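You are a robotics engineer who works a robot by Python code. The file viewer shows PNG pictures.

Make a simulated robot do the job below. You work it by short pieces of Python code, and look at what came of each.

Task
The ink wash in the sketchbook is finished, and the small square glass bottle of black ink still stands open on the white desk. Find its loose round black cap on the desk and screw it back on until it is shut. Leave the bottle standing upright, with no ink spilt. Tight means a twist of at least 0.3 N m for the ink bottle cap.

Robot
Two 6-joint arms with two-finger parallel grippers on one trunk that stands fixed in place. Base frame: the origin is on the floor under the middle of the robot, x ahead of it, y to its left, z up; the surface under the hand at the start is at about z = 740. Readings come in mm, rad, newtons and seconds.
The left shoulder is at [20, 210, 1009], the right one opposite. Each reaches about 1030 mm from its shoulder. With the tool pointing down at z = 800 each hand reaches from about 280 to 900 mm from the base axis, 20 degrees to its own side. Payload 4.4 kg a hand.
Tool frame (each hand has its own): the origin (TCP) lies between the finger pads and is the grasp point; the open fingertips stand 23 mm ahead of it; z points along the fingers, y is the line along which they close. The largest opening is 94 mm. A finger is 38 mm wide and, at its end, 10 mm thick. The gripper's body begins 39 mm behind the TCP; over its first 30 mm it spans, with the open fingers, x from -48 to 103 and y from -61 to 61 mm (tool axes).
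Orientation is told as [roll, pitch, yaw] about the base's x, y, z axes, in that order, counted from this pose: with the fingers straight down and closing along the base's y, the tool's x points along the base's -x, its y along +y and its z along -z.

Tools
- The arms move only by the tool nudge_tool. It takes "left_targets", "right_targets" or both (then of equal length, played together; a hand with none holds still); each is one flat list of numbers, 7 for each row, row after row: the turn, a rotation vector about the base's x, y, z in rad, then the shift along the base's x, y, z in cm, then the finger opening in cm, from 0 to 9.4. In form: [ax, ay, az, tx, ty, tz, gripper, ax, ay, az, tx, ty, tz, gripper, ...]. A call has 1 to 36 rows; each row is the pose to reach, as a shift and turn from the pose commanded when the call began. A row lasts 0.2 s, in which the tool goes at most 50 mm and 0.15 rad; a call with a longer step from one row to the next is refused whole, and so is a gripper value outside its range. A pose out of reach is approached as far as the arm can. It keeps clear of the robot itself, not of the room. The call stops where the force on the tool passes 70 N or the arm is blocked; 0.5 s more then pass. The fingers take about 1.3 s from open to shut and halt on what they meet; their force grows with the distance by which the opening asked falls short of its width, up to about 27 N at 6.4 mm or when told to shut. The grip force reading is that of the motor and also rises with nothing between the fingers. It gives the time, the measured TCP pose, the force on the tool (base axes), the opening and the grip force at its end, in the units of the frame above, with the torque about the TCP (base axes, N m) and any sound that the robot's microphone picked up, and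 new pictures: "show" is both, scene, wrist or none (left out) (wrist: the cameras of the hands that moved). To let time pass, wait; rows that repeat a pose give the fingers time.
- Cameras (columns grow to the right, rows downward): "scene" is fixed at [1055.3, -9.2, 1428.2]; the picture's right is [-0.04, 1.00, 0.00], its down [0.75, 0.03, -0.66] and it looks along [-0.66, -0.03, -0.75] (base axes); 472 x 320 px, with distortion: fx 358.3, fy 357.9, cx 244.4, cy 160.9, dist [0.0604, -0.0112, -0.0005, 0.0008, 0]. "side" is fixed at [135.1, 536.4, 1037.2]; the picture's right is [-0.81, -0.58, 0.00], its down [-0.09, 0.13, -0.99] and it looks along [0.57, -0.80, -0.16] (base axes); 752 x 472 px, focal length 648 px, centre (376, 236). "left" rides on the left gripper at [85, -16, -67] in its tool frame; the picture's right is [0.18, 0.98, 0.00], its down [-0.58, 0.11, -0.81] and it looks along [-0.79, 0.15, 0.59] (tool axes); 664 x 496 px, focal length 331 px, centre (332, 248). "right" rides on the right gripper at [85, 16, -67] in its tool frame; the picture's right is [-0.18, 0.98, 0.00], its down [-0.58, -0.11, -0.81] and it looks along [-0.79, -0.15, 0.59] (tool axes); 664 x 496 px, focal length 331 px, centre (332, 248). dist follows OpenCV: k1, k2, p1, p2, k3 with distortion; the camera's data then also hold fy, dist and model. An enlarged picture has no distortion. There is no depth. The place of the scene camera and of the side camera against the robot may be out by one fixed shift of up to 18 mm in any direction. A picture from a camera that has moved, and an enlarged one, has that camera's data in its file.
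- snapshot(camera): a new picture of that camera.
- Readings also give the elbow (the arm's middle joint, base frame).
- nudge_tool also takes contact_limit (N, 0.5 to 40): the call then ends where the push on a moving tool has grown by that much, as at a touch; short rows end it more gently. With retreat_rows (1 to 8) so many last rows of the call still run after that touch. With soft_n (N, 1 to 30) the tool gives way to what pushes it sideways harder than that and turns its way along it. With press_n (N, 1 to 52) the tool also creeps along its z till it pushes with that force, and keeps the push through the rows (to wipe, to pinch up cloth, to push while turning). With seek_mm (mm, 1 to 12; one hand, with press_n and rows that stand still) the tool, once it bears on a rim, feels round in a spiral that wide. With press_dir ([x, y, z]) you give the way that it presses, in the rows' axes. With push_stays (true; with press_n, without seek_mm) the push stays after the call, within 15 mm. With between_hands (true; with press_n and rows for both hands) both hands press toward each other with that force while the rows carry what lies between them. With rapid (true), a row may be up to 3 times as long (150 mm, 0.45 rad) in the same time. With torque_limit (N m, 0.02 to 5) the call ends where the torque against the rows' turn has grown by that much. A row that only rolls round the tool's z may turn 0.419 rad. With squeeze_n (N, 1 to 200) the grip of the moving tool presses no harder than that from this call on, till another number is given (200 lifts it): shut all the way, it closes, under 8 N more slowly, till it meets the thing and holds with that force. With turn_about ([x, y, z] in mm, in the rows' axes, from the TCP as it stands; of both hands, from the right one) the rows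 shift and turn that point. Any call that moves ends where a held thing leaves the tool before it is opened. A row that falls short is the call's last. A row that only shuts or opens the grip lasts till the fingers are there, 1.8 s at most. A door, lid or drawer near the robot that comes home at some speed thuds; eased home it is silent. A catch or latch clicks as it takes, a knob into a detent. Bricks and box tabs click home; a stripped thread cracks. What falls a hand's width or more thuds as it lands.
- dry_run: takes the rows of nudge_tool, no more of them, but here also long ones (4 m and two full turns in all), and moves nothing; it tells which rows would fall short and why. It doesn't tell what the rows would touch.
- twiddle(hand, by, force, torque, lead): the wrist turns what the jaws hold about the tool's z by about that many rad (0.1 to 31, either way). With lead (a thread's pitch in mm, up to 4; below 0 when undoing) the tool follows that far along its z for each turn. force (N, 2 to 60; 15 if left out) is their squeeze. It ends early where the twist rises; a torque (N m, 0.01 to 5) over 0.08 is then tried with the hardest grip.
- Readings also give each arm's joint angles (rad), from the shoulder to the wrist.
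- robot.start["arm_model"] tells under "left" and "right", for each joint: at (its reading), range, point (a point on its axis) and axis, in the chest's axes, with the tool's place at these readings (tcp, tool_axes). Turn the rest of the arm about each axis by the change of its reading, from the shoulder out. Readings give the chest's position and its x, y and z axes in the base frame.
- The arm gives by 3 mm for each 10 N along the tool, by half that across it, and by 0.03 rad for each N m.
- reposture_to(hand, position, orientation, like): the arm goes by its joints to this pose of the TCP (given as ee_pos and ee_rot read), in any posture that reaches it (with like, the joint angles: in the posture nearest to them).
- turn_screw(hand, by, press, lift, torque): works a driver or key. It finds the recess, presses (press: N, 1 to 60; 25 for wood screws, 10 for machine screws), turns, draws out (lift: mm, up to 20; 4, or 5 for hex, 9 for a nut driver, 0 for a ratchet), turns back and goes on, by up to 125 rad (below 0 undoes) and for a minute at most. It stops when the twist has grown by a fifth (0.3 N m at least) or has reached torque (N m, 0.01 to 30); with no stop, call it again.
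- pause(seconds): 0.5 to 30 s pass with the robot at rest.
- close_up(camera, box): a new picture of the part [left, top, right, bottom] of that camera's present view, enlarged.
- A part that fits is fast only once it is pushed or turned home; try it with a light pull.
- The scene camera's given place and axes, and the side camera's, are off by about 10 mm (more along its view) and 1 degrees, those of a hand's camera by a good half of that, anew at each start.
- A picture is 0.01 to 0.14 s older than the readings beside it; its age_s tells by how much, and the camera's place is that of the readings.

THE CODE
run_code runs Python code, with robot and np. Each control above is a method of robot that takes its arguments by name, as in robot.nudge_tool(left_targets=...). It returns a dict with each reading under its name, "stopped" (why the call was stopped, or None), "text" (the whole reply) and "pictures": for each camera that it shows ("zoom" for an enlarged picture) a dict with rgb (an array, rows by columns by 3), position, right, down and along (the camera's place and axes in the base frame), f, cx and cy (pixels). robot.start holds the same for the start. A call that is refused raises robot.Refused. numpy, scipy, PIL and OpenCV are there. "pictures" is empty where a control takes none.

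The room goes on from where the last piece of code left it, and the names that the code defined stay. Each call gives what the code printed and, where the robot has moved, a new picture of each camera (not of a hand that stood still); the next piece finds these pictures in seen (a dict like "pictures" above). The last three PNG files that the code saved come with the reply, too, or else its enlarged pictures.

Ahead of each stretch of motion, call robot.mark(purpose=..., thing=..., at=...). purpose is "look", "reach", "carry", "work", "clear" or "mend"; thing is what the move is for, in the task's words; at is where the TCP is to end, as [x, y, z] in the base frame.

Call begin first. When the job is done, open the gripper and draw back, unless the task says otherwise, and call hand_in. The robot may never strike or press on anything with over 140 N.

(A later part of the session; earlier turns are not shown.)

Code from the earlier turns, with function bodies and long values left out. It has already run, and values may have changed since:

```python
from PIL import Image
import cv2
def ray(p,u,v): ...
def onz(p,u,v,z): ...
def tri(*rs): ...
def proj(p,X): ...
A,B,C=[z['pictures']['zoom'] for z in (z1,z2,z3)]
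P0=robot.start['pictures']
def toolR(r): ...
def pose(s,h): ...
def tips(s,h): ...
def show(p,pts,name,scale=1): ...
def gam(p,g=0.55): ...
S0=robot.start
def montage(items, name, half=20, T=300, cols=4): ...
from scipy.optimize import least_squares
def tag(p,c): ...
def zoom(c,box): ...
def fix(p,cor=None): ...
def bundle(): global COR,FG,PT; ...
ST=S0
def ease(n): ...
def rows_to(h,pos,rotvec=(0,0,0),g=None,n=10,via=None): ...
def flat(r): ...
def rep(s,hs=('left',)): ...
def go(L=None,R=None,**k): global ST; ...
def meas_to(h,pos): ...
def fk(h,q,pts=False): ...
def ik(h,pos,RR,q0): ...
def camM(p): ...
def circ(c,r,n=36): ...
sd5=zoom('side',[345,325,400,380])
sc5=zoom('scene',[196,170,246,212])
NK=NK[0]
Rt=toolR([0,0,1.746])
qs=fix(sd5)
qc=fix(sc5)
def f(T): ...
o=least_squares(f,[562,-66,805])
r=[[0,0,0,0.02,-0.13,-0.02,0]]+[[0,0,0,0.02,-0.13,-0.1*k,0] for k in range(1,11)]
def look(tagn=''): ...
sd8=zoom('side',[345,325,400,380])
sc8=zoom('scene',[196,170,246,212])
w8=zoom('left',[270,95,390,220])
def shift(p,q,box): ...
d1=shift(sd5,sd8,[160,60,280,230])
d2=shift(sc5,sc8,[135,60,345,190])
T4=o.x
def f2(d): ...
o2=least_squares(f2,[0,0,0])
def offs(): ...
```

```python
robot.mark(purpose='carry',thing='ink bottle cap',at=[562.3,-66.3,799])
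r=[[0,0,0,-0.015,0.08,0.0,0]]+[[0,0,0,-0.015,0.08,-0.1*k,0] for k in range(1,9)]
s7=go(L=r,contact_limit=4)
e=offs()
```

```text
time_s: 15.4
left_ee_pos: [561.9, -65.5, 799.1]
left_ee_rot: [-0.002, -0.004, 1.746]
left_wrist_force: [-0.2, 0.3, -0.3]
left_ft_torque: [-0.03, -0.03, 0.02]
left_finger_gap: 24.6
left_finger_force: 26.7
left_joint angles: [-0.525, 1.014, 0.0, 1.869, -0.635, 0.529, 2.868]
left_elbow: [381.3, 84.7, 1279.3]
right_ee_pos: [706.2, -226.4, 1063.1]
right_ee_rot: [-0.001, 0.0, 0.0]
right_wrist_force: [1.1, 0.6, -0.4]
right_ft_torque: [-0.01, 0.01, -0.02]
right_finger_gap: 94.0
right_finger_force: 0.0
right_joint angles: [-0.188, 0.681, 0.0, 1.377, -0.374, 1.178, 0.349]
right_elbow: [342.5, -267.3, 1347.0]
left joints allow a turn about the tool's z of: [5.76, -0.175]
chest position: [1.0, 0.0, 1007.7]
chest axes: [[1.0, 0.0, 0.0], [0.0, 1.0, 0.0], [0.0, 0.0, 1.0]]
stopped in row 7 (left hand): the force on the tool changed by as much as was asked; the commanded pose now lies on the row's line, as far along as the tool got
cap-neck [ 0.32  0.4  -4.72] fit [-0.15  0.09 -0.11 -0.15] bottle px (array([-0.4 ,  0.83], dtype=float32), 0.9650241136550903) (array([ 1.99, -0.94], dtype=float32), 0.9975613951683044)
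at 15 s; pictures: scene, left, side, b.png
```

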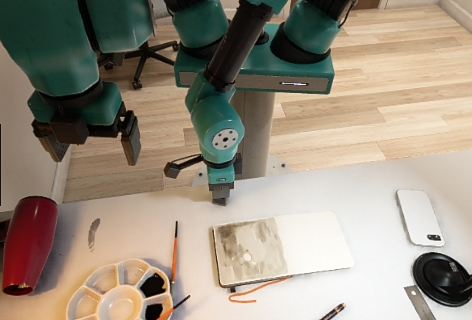

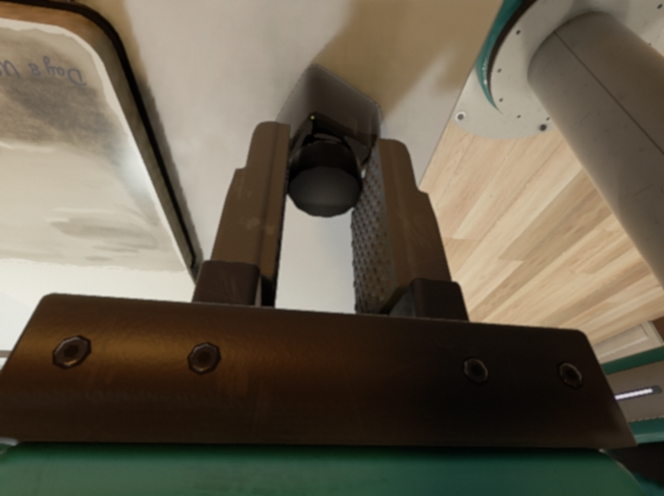

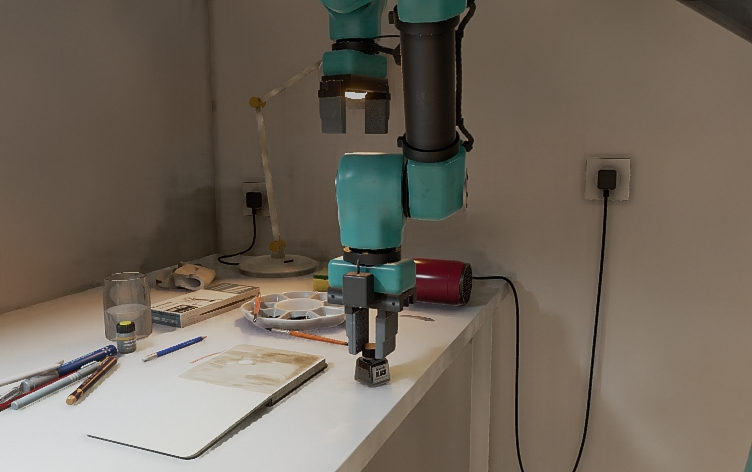

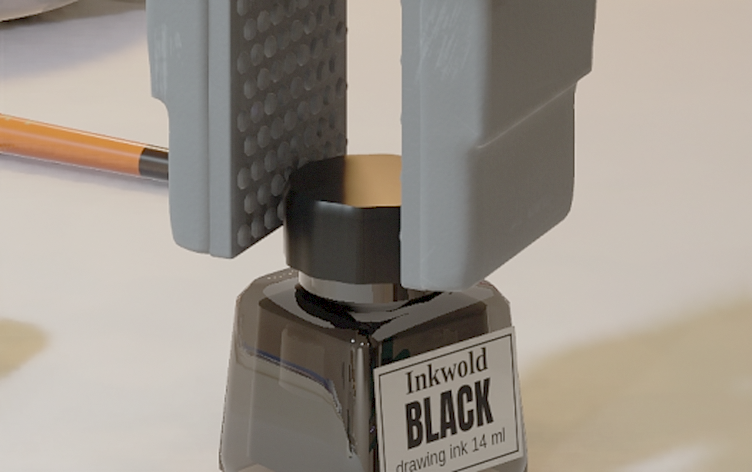

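```python
robot.mark(purpose='work',thing='ink bottle cap',at=[562,-65.5,797])
r=[[0,0,-0.15*k,0,0,0,0] for k in range(1,14)]
s8=go(L=r,press_n=8,torque_limit=0.15,turn_about=[-0.1,0.6,0],show='both')
w9,sd9=look()
```

```text
time_s: 18.5
left_ee_pos: [561.3, -65.1, 799.0]
left_ee_rot: [0.0, -0.001, -0.198]
left_wrist_force: [-0.5, -0.6, 8.0]
left_ft_torque: [-0.06, 0.03, 0.03]
left_finger_gap: 24.6
left_finger_force: 26.9
left_joint angles: [-0.524, 1.014, 0.0, 1.873, -0.639, 0.522, 0.925]
left_elbow: [384.2, 86.2, 1281.1]
right_ee_pos: [706.1, -226.3, 1063.2]
right_ee_rot: [-0.001, 0.0, 0.0]
right_wrist_force: [0.2, -0.7, 0.6]
right_ft_torque: [0.01, 0.0, 0.0]
right_finger_gap: 94.0
right_finger_force: 0.0
right_joint angles: [-0.188, 0.681, 0.0, 1.377, -0.374, 1.178, 0.349]
right_elbow: [342.5, -267.3, 1347.0]
left joints allow a turn about the tool's z of: [3.84, -2.094]
chest position: [0.9, 0.0, 1007.7]
chest axes: [[1.0, 0.0, 0.0001], [0.0, 1.0, 0.0], [-0.0001, 0.0, 1.0]]
at 18 s; pictures: scene, left, side, a.png, b.png
```

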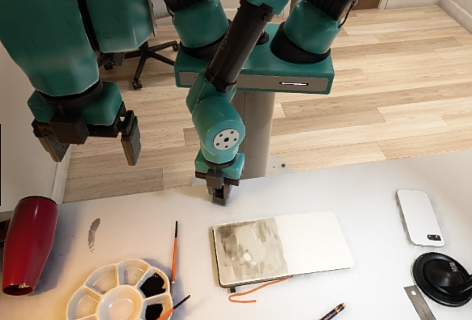

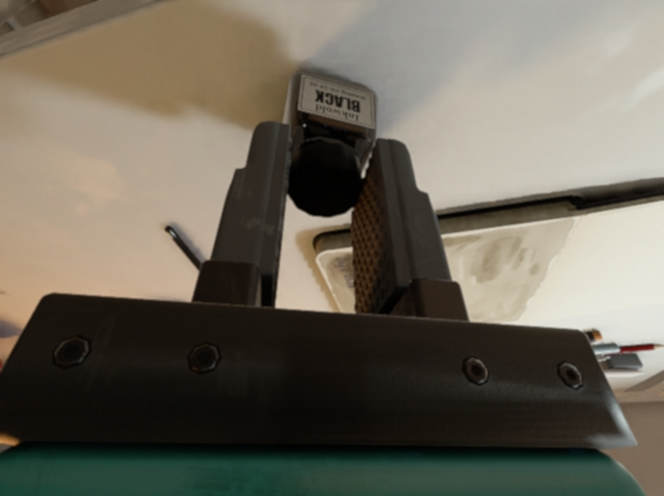

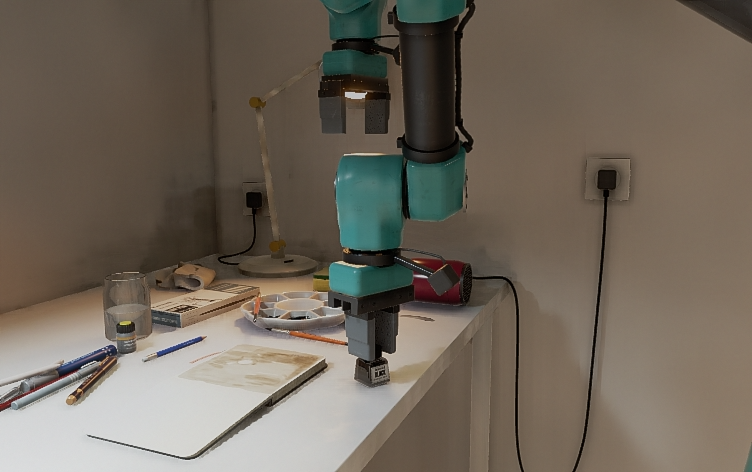

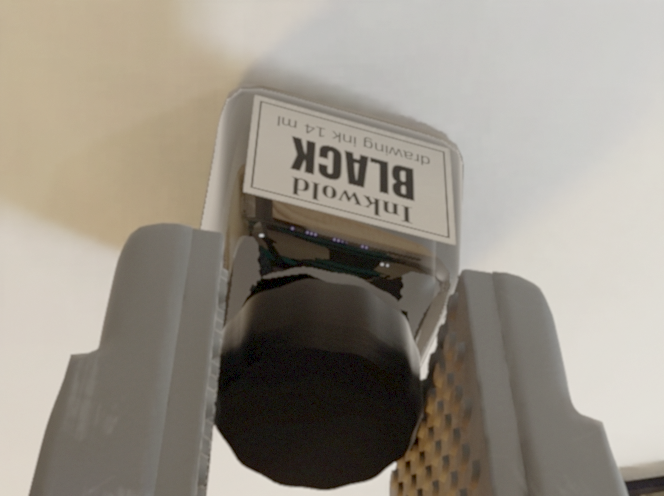

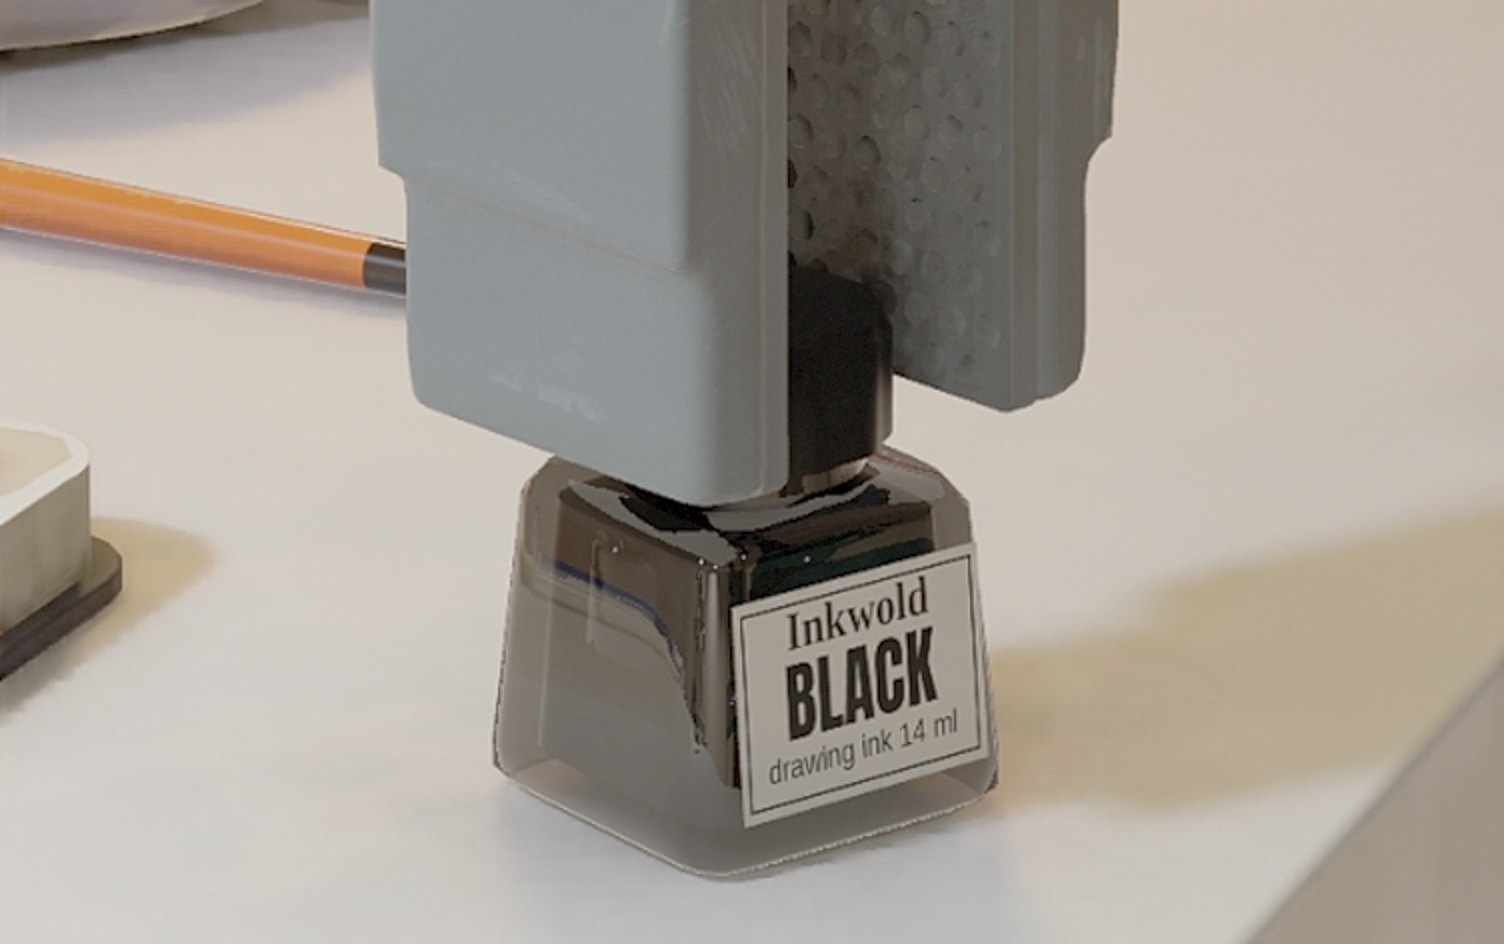

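```python
def ecc(): return [float(x) for x in toolR(ST['left_ee_rot'])@np.array([-0.6,0,0])]
robot.mark(purpose='work',thing='ink bottle cap',at=[562,-65.5,797])
r=[[0,0,-0.15*k,0,0,0,0] for k in range(1,22)]
s9=go(L=r,press_n=14,torque_limit=0.09,turn_about=ecc(),show='both')
w10,sd10=look()
```

```text
time_s: 23.1
left_ee_pos: [563.1, -65.4, 797.8]
left_ee_rot: [0.0, 0.003, 2.938]
left_wrist_force: [1.6, 1.6, 11.9]
left_ft_torque: [0.1, -0.01, 0.03]
left_finger_gap: 24.6
left_finger_force: 26.6
left_joint angles: [-0.522, 1.019, 0.0, 1.869, -0.641, 0.524, -2.222]
left_elbow: [381.9, 85.9, 1280.0]
right_ee_pos: [706.1, -226.3, 1063.2]
right_ee_rot: [-0.001, 0.0, 0.0]
right_wrist_force: [-0.8, -0.2, -0.8]
right_ft_torque: [0.02, -0.02, -0.01]
right_finger_gap: 94.0
right_finger_force: 0.1
right_joint angles: [-0.188, 0.681, 0.0, 1.377, -0.374, 1.178, 0.349]
right_elbow: [342.5, -267.3, 1347.0]
left joints allow a turn about the tool's z of: [0.698, -5.236]
chest position: [0.9, 0.0, 1007.7]
chest axes: [[1.0, 0.0001, 0.0002], [-0.0001, 1.0, 0.0], [-0.0002, 0.0, 1.0]]
at 23 s; pictures: scene, left, side, a.png, b.png
```

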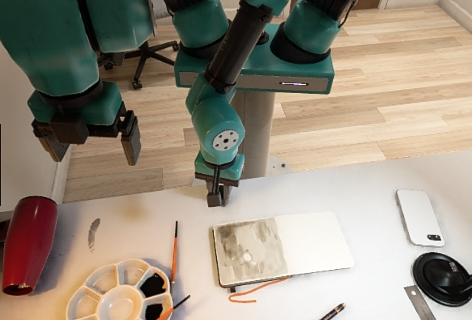

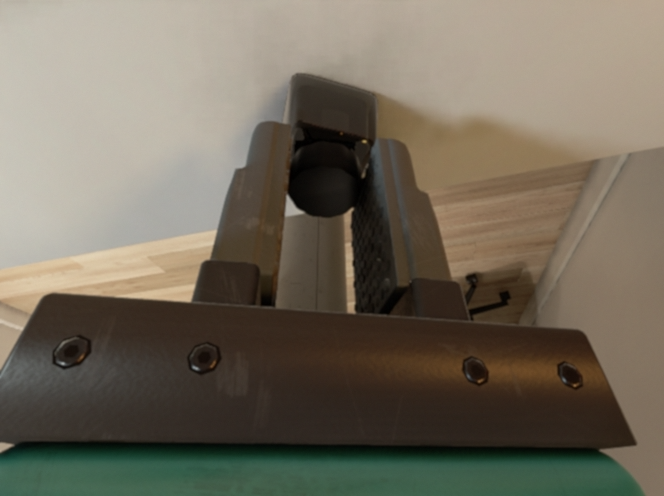

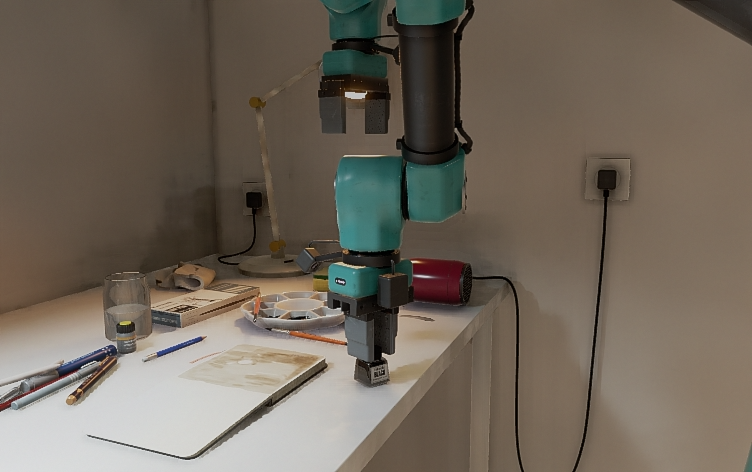

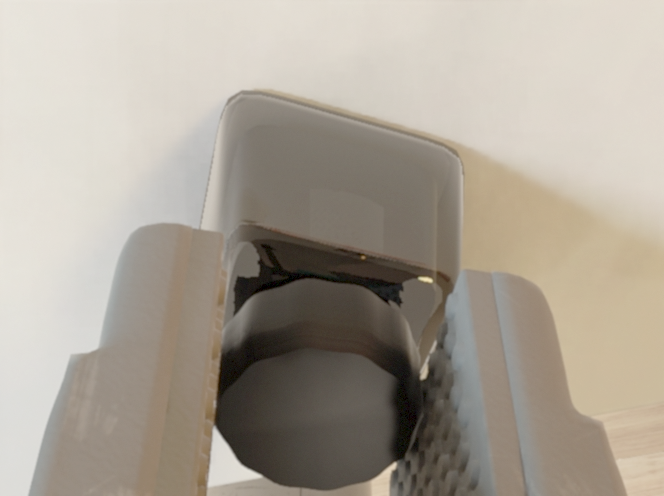

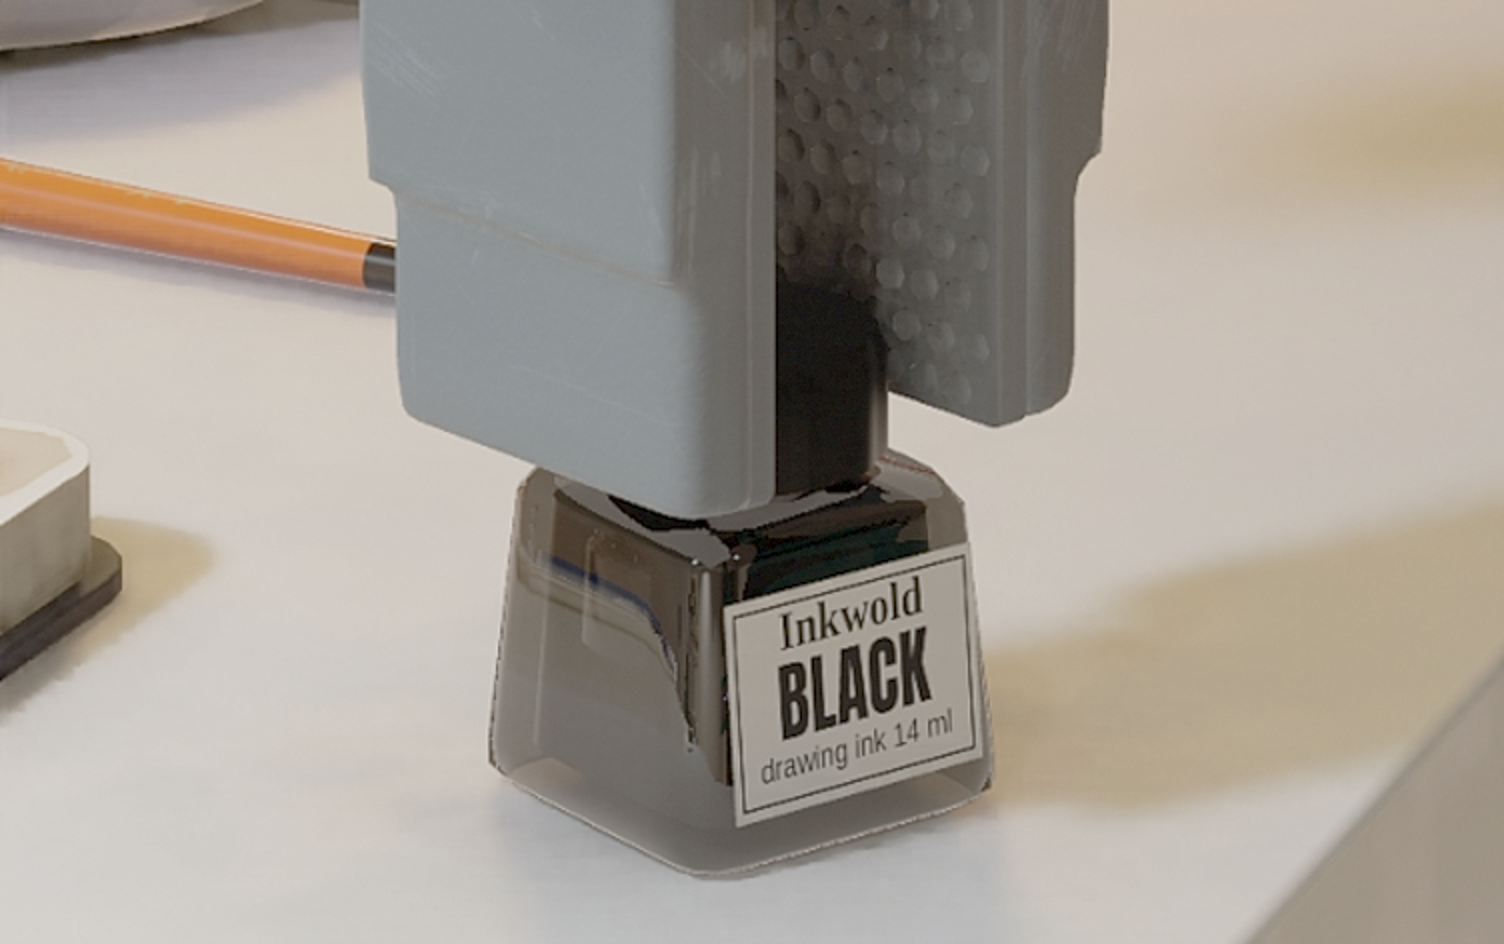

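```python
x=robot.snapshot(camera='side');print(x['text'],x.keys())
if 'left_wrist_force' not in x:
    x=robot.pause(seconds=0.5);print(x['text'])
```

```text
taken dict_keys(['stopped', 'text', 'taken', 'pictures'])
time_s: 23.7
left_ee_pos: [563.1, -65.4, 797.8]
left_ee_rot: [0.0, 0.003, 2.938]
left_wrist_force: [0.4, 1.2, 11.9]
left_mean force: [0.84, 1.01, 11.91]
left_ft_torque: [0.09, -0.02, 0.03]
left_finger_gap: 24.6
left_finger_force: 26.8
left_joint angles: [-0.522, 1.019, 0.0, 1.869, -0.641, 0.524, -2.224]
left_elbow: [381.9, 85.9, 1280.0]
right_ee_pos: [706.1, -226.4, 1063.2]
right_ee_rot: [-0.001, 0.0, 0.0]
right_wrist_force: [0.1, -0.9, 0.9]
right_mean force: [0.14, 0.37, -0.16]
right_ft_torque: [-0.01, 0.01, -0.03]
right_finger_gap: 94.0
right_finger_force: 0.0
right_joint angles: [-0.188, 0.681, 0.0, 1.377, -0.374, 1.178, 0.349]
right_elbow: [342.5, -267.3, 1347.0]
chest position: [0.9, 0.0, 1007.7]
chest axes: [[1.0, 0.0, 0.0001], [0.0, 1.0, 0.0], [-0.0001, 0.0, 1.0]]
at 24 s; pictures: scene, side
```

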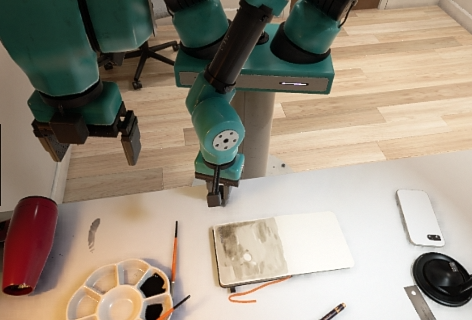

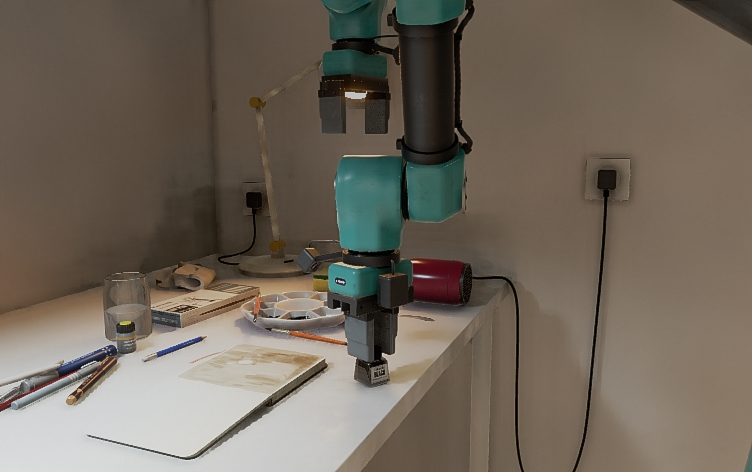

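```python
robot.mark(purpose='work',thing='ink bottle cap',at=[562.6,-65.4,798])
s10=go(L=[[0,0,0,0,0,0.28,0]])
if s10['left_ee_pos'][2]<799.3:
    ex=np.array(ecc())/10
    dz=max(0,s10['left_wrist_force'][2])*0.03
    r=[[0,0,0,0,0,dz,3.6]]+[[0,0,np.pi*s,0,0,dz,3.6] for s in ease(12)]
    try:
        s11=go(L=r,show='both'); w11,sd11=look()
    except robot.Refused as er: print('refused',er)
```

```text
time_s: 24.2
left_ee_pos: [562.6, -64.9, 797.9]
left_ee_rot: [0.0, 0.001, 2.937]
left_wrist_force: [0.4, -0.7, 4.3]
left_ft_torque: [0.01, -0.01, -0.03]
left_finger_gap: 24.6
left_finger_force: 27.3
left_joint angles: [-0.522, 1.018, 0.0, 1.871, -0.639, 0.52, -2.225]
left_elbow: [384.1, 85.7, 1278.7]
right_ee_pos: [706.1, -226.5, 1063.1]
right_ee_rot: [-0.001, 0.0, 0.0]
right_wrist_force: [-0.8, 0.3, 0.2]
right_ft_torque: [-0.01, 0.01, 0.0]
right_finger_gap: 94.0
right_finger_force: 0.0
right_joint angles: [-0.188, 0.681, 0.0, 1.377, -0.374, 1.178, 0.349]
right_elbow: [342.5, -267.3, 1347.0]
left joints allow a turn about the tool's z of: [0.698, -5.236]
chest position: [1.0, 0.0, 1007.7]
chest axes: [[1.0, -0.0001, 0.0], [0.0001, 1.0, 0.0], [0.0, 0.0, 1.0]]
time_s: 27.1
left_ee_pos: [563.9, -65.7, 795.3]
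left_ee_rot: [0.003, 0.001, -0.208]
left_wrist_force: [1.2, -1.1, 0.2]
left_ft_torque: [0.06, 0.02, -0.02]
left_finger_gap: 35.7
left_finger_force: 0.0
left_joint angles: [-0.52, 1.021, 0.0, 1.868, -0.642, 0.525, 0.916]
left_elbow: [381.0, 83.8, 1277.8]
right_ee_pos: [706.2, -226.4, 1063.1]
right_ee_rot: [-0.001, 0.0, 0.0]
right_wrist_force: [-0.2, -0.4, 0.6]
right_ft_torque: [0.03, -0.01, 0.05]
right_finger_gap: 94.0
right_finger_force: 0.2
right_joint angles: [-0.188, 0.681, 0.0, 1.377, -0.374, 1.178, 0.349]
right_elbow: [342.5, -267.3, 1347.0]
left joints allow a turn about the tool's z of: [3.84, -2.094]
chest position: [1.0, 0.0, 1007.7]
chest axes: [[1.0, 0.0, 0.0], [0.0, 1.0, 0.0], [0.0, 0.0, 1.0]]
at 27 s; pictures: scene, left, side, a.png, b.png
```

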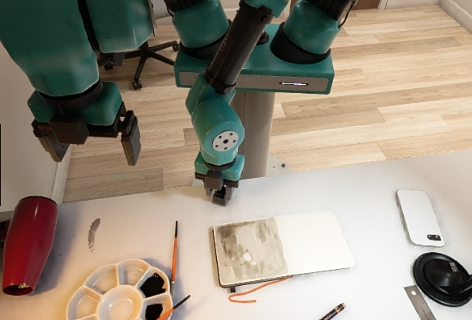

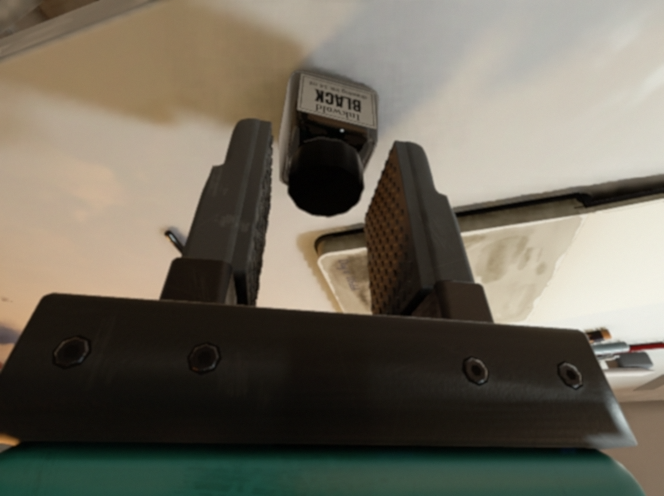

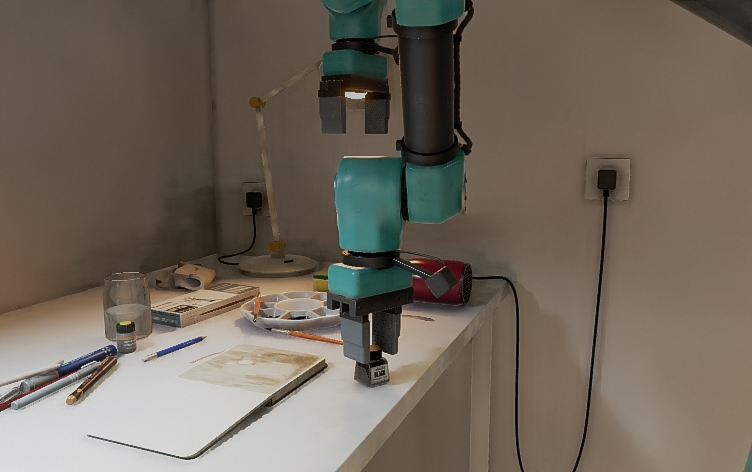

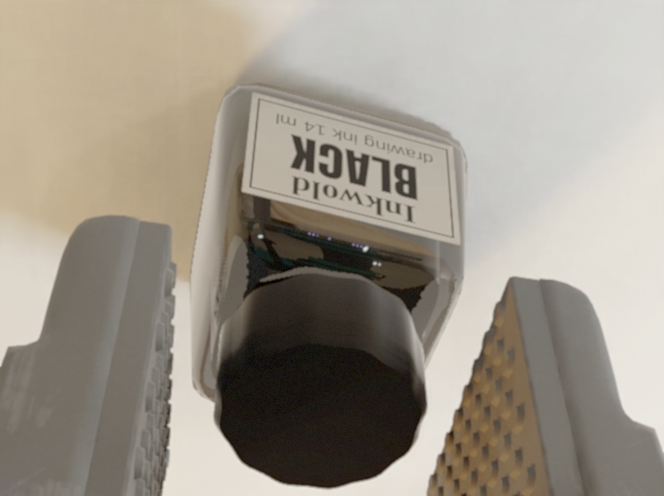

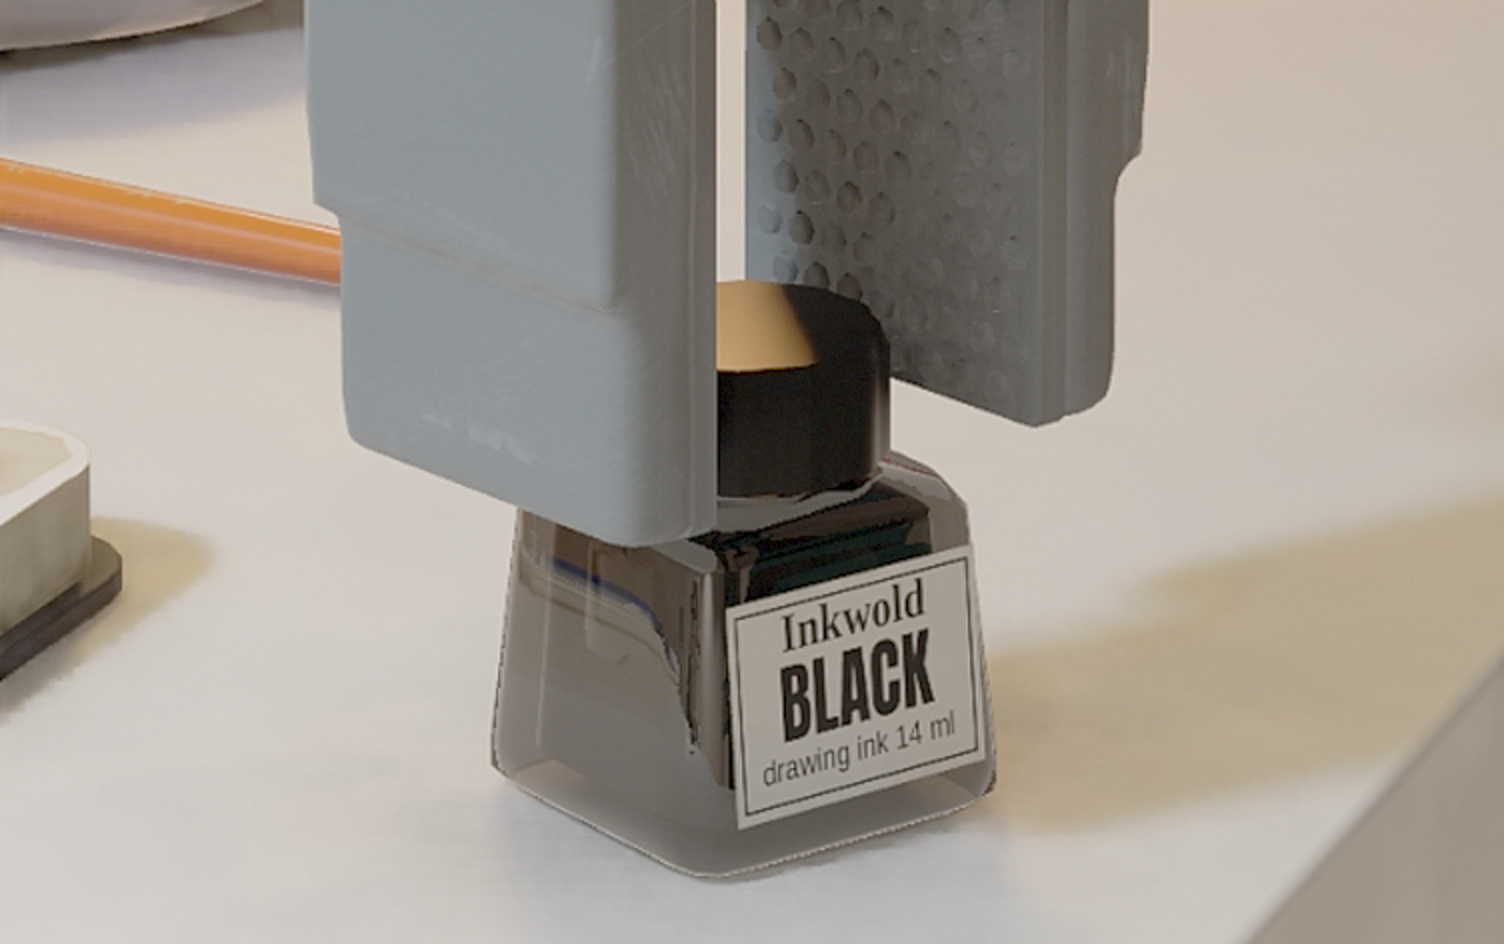

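```python
robot.mark(purpose='work',thing='ink bottle cap',at=[563.5,-65.5,795])
s12=go(L=[[0,0,0,0,0,0,0]])
r=[[0,0,-0.12*k,0,0,0,0] for k in range(1,25)]
s13=go(L=r,press_n=22,torque_limit=0.12,show='both')
w13,sd13=look()
```

```text
time_s: 27.9
left_ee_pos: [563.9, -65.8, 795.2]
left_ee_rot: [0.003, 0.001, -0.206]
left_wrist_force: [0.3, -1.3, 0.3]
left_mean force: [-0.09, 0.26, -0.1]
left_ft_torque: [0.0, -0.01, 0.02]
left_finger_gap: 24.6
left_finger_force: 26.9
left_joint angles: [-0.52, 1.021, 0.0, 1.868, -0.644, 0.525, 0.918]
left_elbow: [381.0, 83.8, 1277.8]
right_ee_pos: [706.2, -226.4, 1063.1]
right_ee_rot: [-0.001, 0.0, 0.0]
right_wrist_force: [0.7, -0.8, -0.2]
right_mean force: [0.11, -0.27, -0.03]
right_ft_torque: [-0.02, -0.02, 0.01]
right_finger_gap: 94.0
right_finger_force: 0.1
right_joint angles: [-0.188, 0.681, 0.0, 1.377, -0.374, 1.178, 0.349]
right_elbow: [342.5, -267.3, 1347.0]
left joints allow a turn about the tool's z of: [3.84, -2.094]
chest position: [1.0, 0.0, 1007.7]
chest axes: [[1.0, 0.0, 0.0], [0.0, 1.0, 0.0], [0.0, 0.0, 1.0]]
time_s: 30.4
left_ee_pos: [562.3, -66.1, 795.0]
left_ee_rot: [0.002, -0.005, -1.099]
left_wrist_force: [-0.3, 0.5, 1.9]
left_ft_torque: [0.03, -0.01, 0.02]
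left_finger_gap: 25.0
left_finger_force: 26.7
left_joint angles: [-0.52, 1.021, 0.0, 1.871, -0.648, 0.515, 0.028]
left_elbow: [381.0, 83.8, 1277.8]
right_ee_pos: [706.1, -226.3, 1063.1]
right_ee_rot: [-0.001, 0.0, 0.0]
right_wrist_force: [0.2, -0.2, -0.3]
right_ft_torque: [0.01, 0.02, 0.01]
right_finger_gap: 94.0
right_finger_force: 0.0
right_joint angles: [-0.188, 0.681, 0.0, 1.377, -0.374, 1.178, 0.349]
right_elbow: [342.5, -267.3, 1347.0]
left joints allow a turn about the tool's z of: [2.967, -2.967]
chest position: [0.9, 0.0, 1007.7]
chest axes: [[1.0, 0.0001, 0.0001], [-0.0001, 1.0, 0.0], [-0.0001, 0.0, 1.0]]
stopped in row 9 (left hand): the torque grew by the amount asked; the commanded pose is now the measured one
at 31 s; pictures: scene, left, side, a.png, b.png
```

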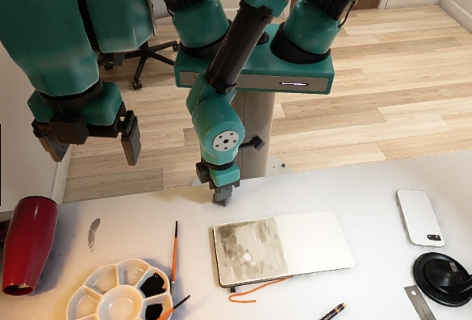

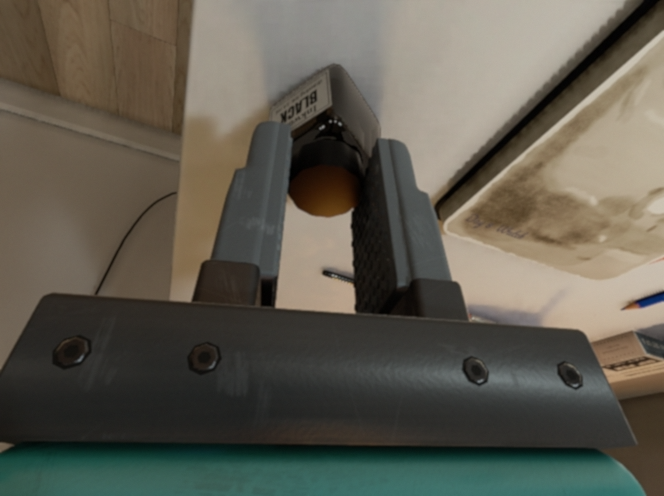

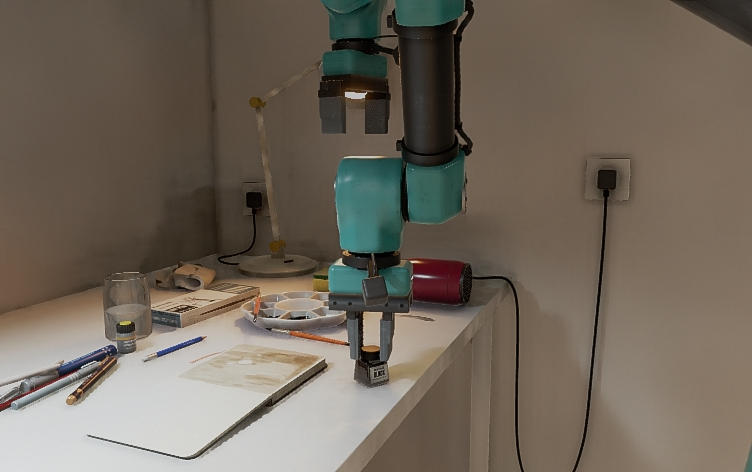

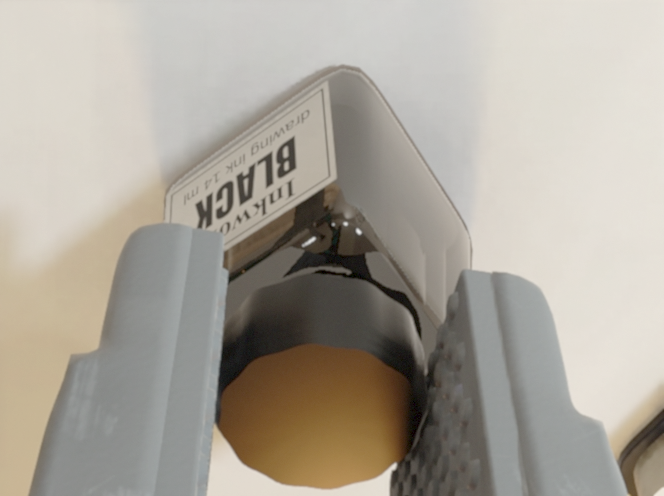

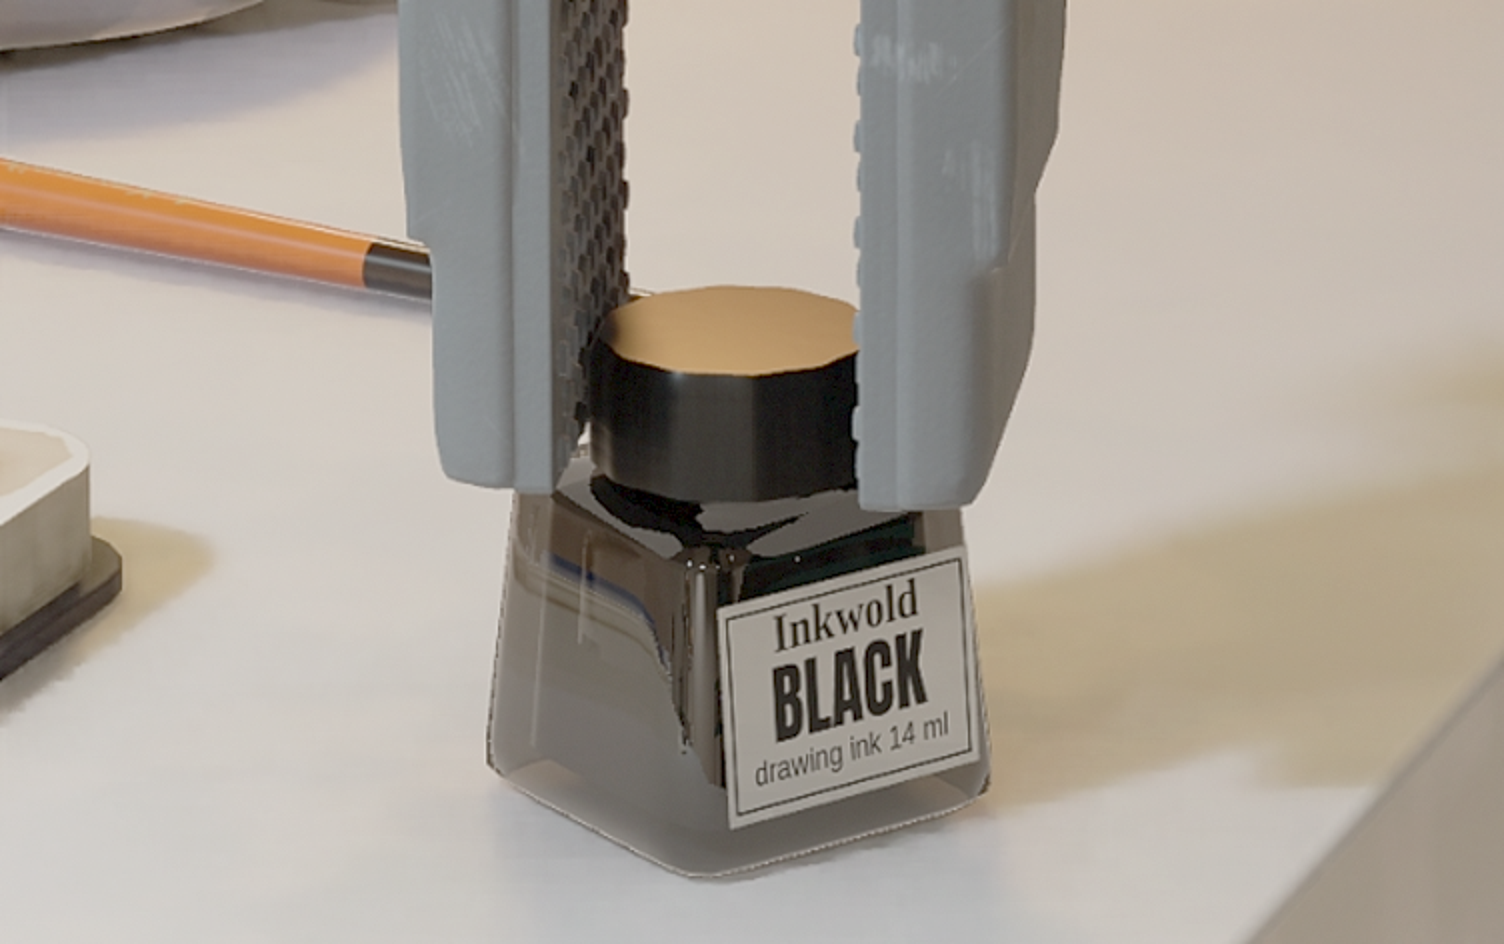

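```python
robot.mark(purpose='work',thing='ink bottle cap',at=[562.3,-66.1,795])
r=[[0,0,0,0,0,0,0]]*3+[[0,0,-0.03*k,0,0,0,0] for k in range(1,8)]
s14=go(L=r,press_n=30,torque_limit=0.5,show='both')
w14,sd14=look()
```

```text
time_s: 33.4
left_ee_pos: [563.8, -66.4, 794.0]
left_ee_rot: [0.007, -0.009, -1.3]
left_wrist_force: [-2.2, 0.3, 28.9]
left_ft_torque: [0.04, 0.07, 0.22]
left_finger_gap: 25.0
left_finger_force: 26.9
left_joint angles: [-0.518, 1.025, 0.0, 1.868, -0.649, 0.51, -0.173]
left_elbow: [385.5, 84.5, 1276.0]
right_ee_pos: [705.9, -226.2, 1063.3]
right_ee_rot: [-0.001, 0.0, 0.0]
right_wrist_force: [0.1, -0.1, 0.9]
right_ft_torque: [-0.01, 0.0, -0.02]
right_finger_gap: 94.0
right_finger_force: 0.1
right_joint angles: [-0.188, 0.681, 0.0, 1.377, -0.374, 1.178, 0.349]
right_elbow: [342.5, -267.3, 1347.0]
left joints allow a turn about the tool's z of: [2.793, -3.142]
chest position: [0.7, 0.0, 1007.7]
chest axes: [[1.0, 0.0, 0.0003], [0.0, 1.0, 0.0], [-0.0003, 0.0, 1.0]]
at 34 s; pictures: scene, left, side, a.png, b.png
```

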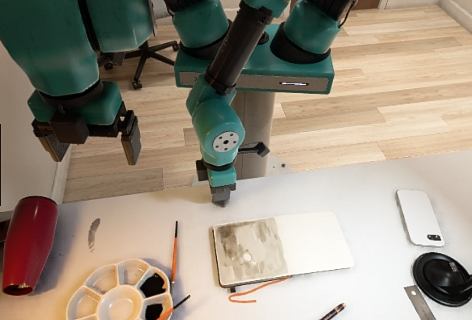

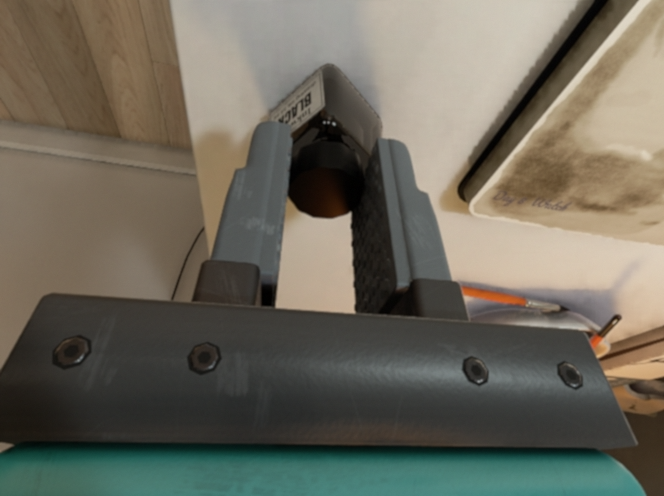

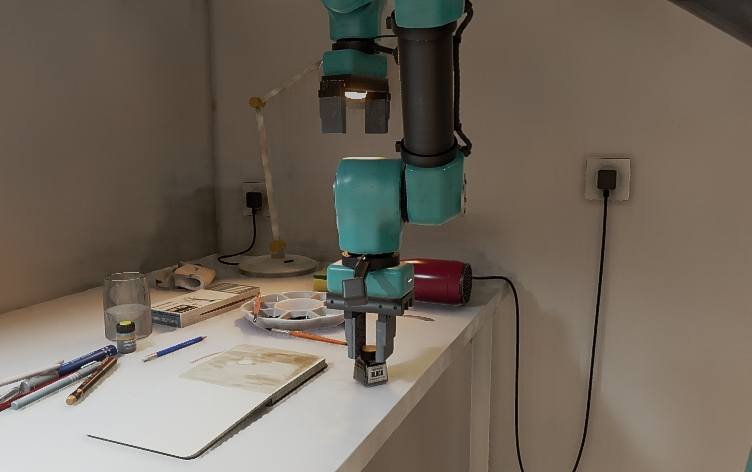

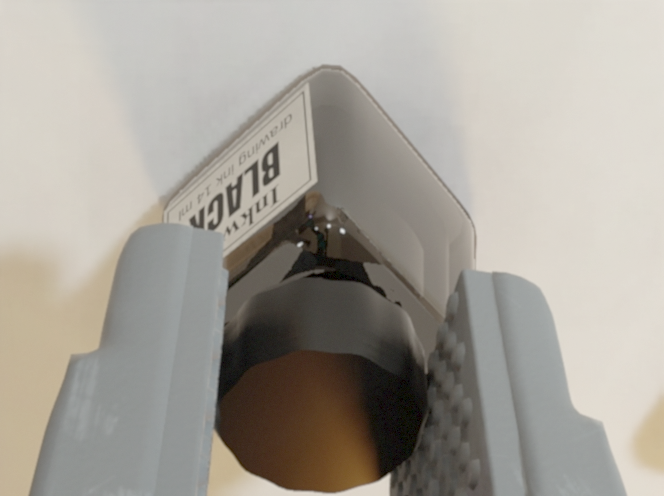

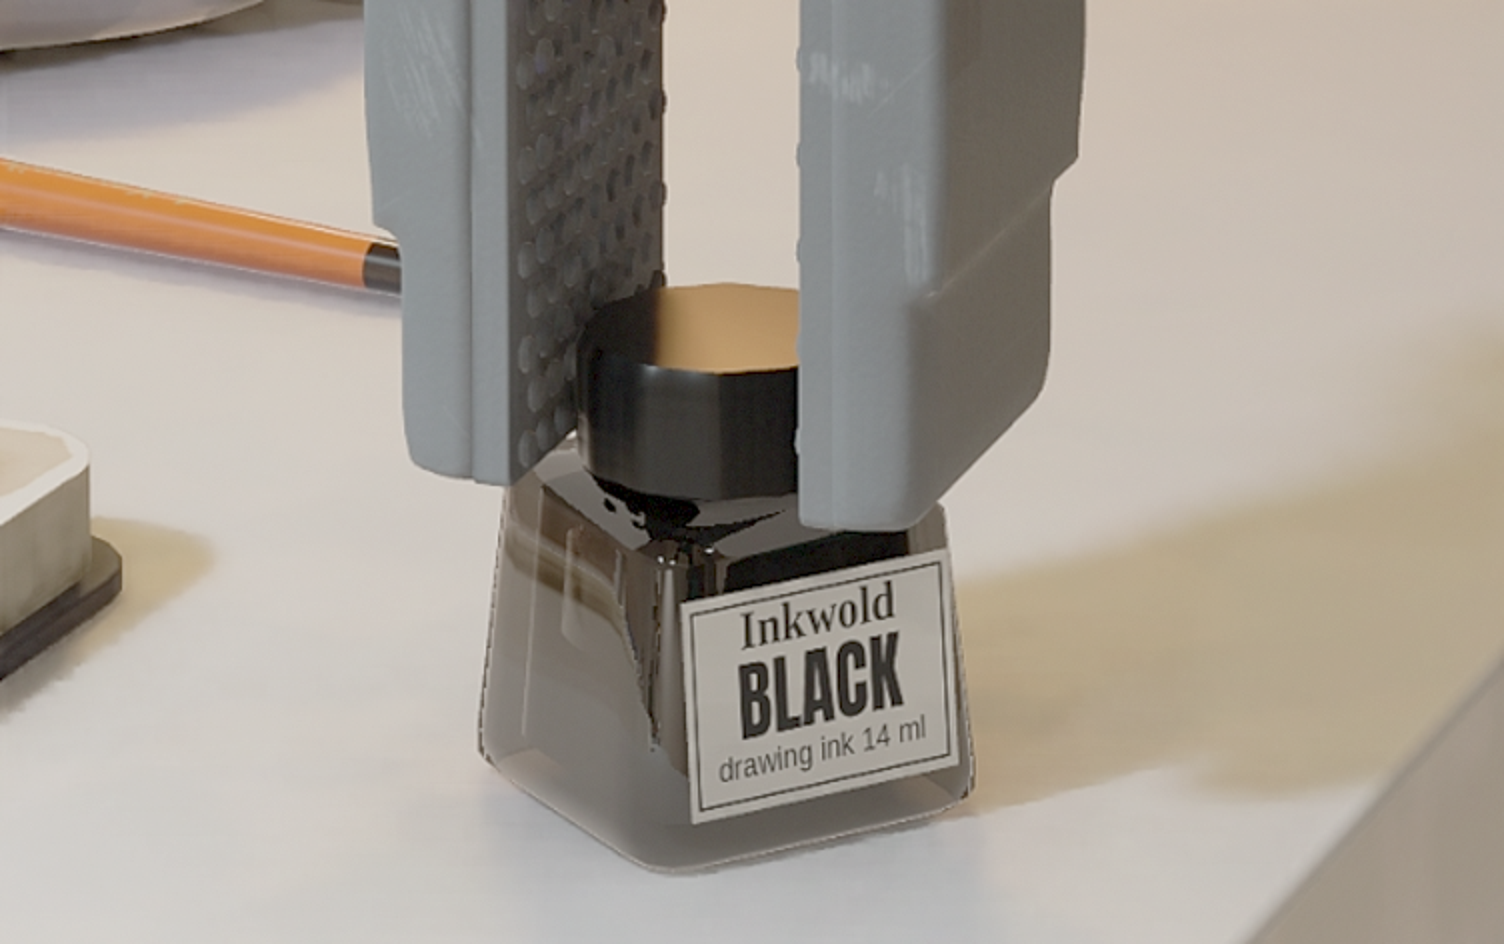

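```python
sc15=zoom('scene',[196,170,246,212]);Image.fromarray(gam(sc15)['rgb']).resize((944,638)).save('a.png')
q=fix(w14)
for (a,b) in [((166,207),(312,70)),((346,71),(470,208))]:
    d=onz(q,*b,741)-onz(q,*a,741);print('edge az',np.degrees(np.arctan2(d[1],d[0])),np.linalg.norm(d))
q=fix(sd14);d=onz(q,962/2,768/2,745)-onz(q,692/2,824/2,745);print('label az',np.degrees(np.arctan2(d[1],d[0])))
q=fix(A);d=onz(q,492,338,745)-onz(q,362,382,745);print('label az start',np.degrees(np.arctan2(d[1],d[0])))
def sideR(phi,th=0):
    z=np.array([np.cos(phi)*np.cos(th),np.sin(phi)*np.cos(th),-np.sin(th)]);y=np.array([-np.sin(phi),np.cos(phi),0]);return np.array([np.cross(y,z),y,z]).T
qR=S0['right_joint angles']
for phi in(66,50,35):
  for th in (0,12):
    for back in(5,70):
        RR=sideR(np.radians(phi),np.radians(th));p=np.array([563,-66,865])-back*RR[:,2]
        qq,c=ik('right',p,RR,qR);print(phi,th,back,qq,round(c,6),fk('right',qq,True)[2][[3,5]].round().tolist())
sdf=fix(P0['side']);print('desk edge',onz(sdf,340,470,740),onz(sdf,480,315,740))
rc=zoom('side',[300,10,440,140]);Image.fromarray(gam(rc)['rgb']).save('b.png')
```

```text
edge az 67.0444313079372 27.487067610342933
edge az -21.630942404210742 25.377123842528313
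label az -115.45994613296737
label az start -102.53110407628293
66 0 5 [ 0.09  0.92  0.    2.31 -1.2  -1.28 -0.23] 0.0 [[415.0, -331.0, 1231.0], [489.0, -232.0, 865.0]]
66 0 70 [ 0.24  0.86  0.    2.37 -1.34 -1.27 -0.24] 0.0 [[392.0, -390.0, 1232.0], [463.0, -292.0, 865.0]]
66 12 5 [ 0.05  0.84  0.    2.32 -1.13 -1.06 -0.19] 0.0 [[397.0, -324.0, 1265.0], [491.0, -229.0, 903.0]]
66 12 70 [ 0.18  0.76  0.    2.4  -1.27 -1.05 -0.17] 0.0 [[366.0, -377.0, 1279.0], [465.0, -287.0, 916.0]]
50 0 5 [-0.01  0.93  0.    2.39 -0.81 -1.43 -0.36] 0.0 [[421.0, -290.0, 1239.0], [446.0, -205.0, 865.0]]
50 0 70 [ 0.13  0.88  0.    2.5  -0.93 -1.45 -0.43] 0.0 [[406.0, -347.0, 1239.0], [404.0, -255.0, 865.0]]
50 12 5 [-0.06  0.85  0.    2.4  -0.7  -1.18 -0.33] 0.0 [[400.0, -284.0, 1275.0], [449.0, -202.0, 903.0]]
50 12 70 [ 0.05  0.77  0.    2.52 -0.79 -1.2  -0.37] 0.0 [[374.0, -333.0, 1291.0], [408.0, -251.0, 916.0]]
35 0 5 [-0.13  0.97  0.    2.42 -0.44 -1.6  -0.4 ] 0.0 [[427.0, -237.0, 1241.0], [414.0, -170.0, 865.0]]
35 0 70 [-0.04  0.95  0.    2.57 -0.53 -1.7  -0.49] 0.0 [[425.0, -276.0, 1236.0], [361.0, -208.0, 865.0]]
35 12 5 [-0.18  0.89  0.    2.42 -0.32 -1.33 -0.37] 0.0 [[404.0, -235.0, 1278.0], [417.0, -168.0, 903.0]]
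35 12 70 [-0.11  0.82  0.    2.58 -0.37 -1.42 -0.41] 0.0 [[390.0, -268.0, 1292.0], [365.0, -205.0, 916.0]]
desk edge [460.48 124.6  740.  ] [ 587.12 -413.08  740.  ]
at 34 s; pictures: a.png, b.png
```

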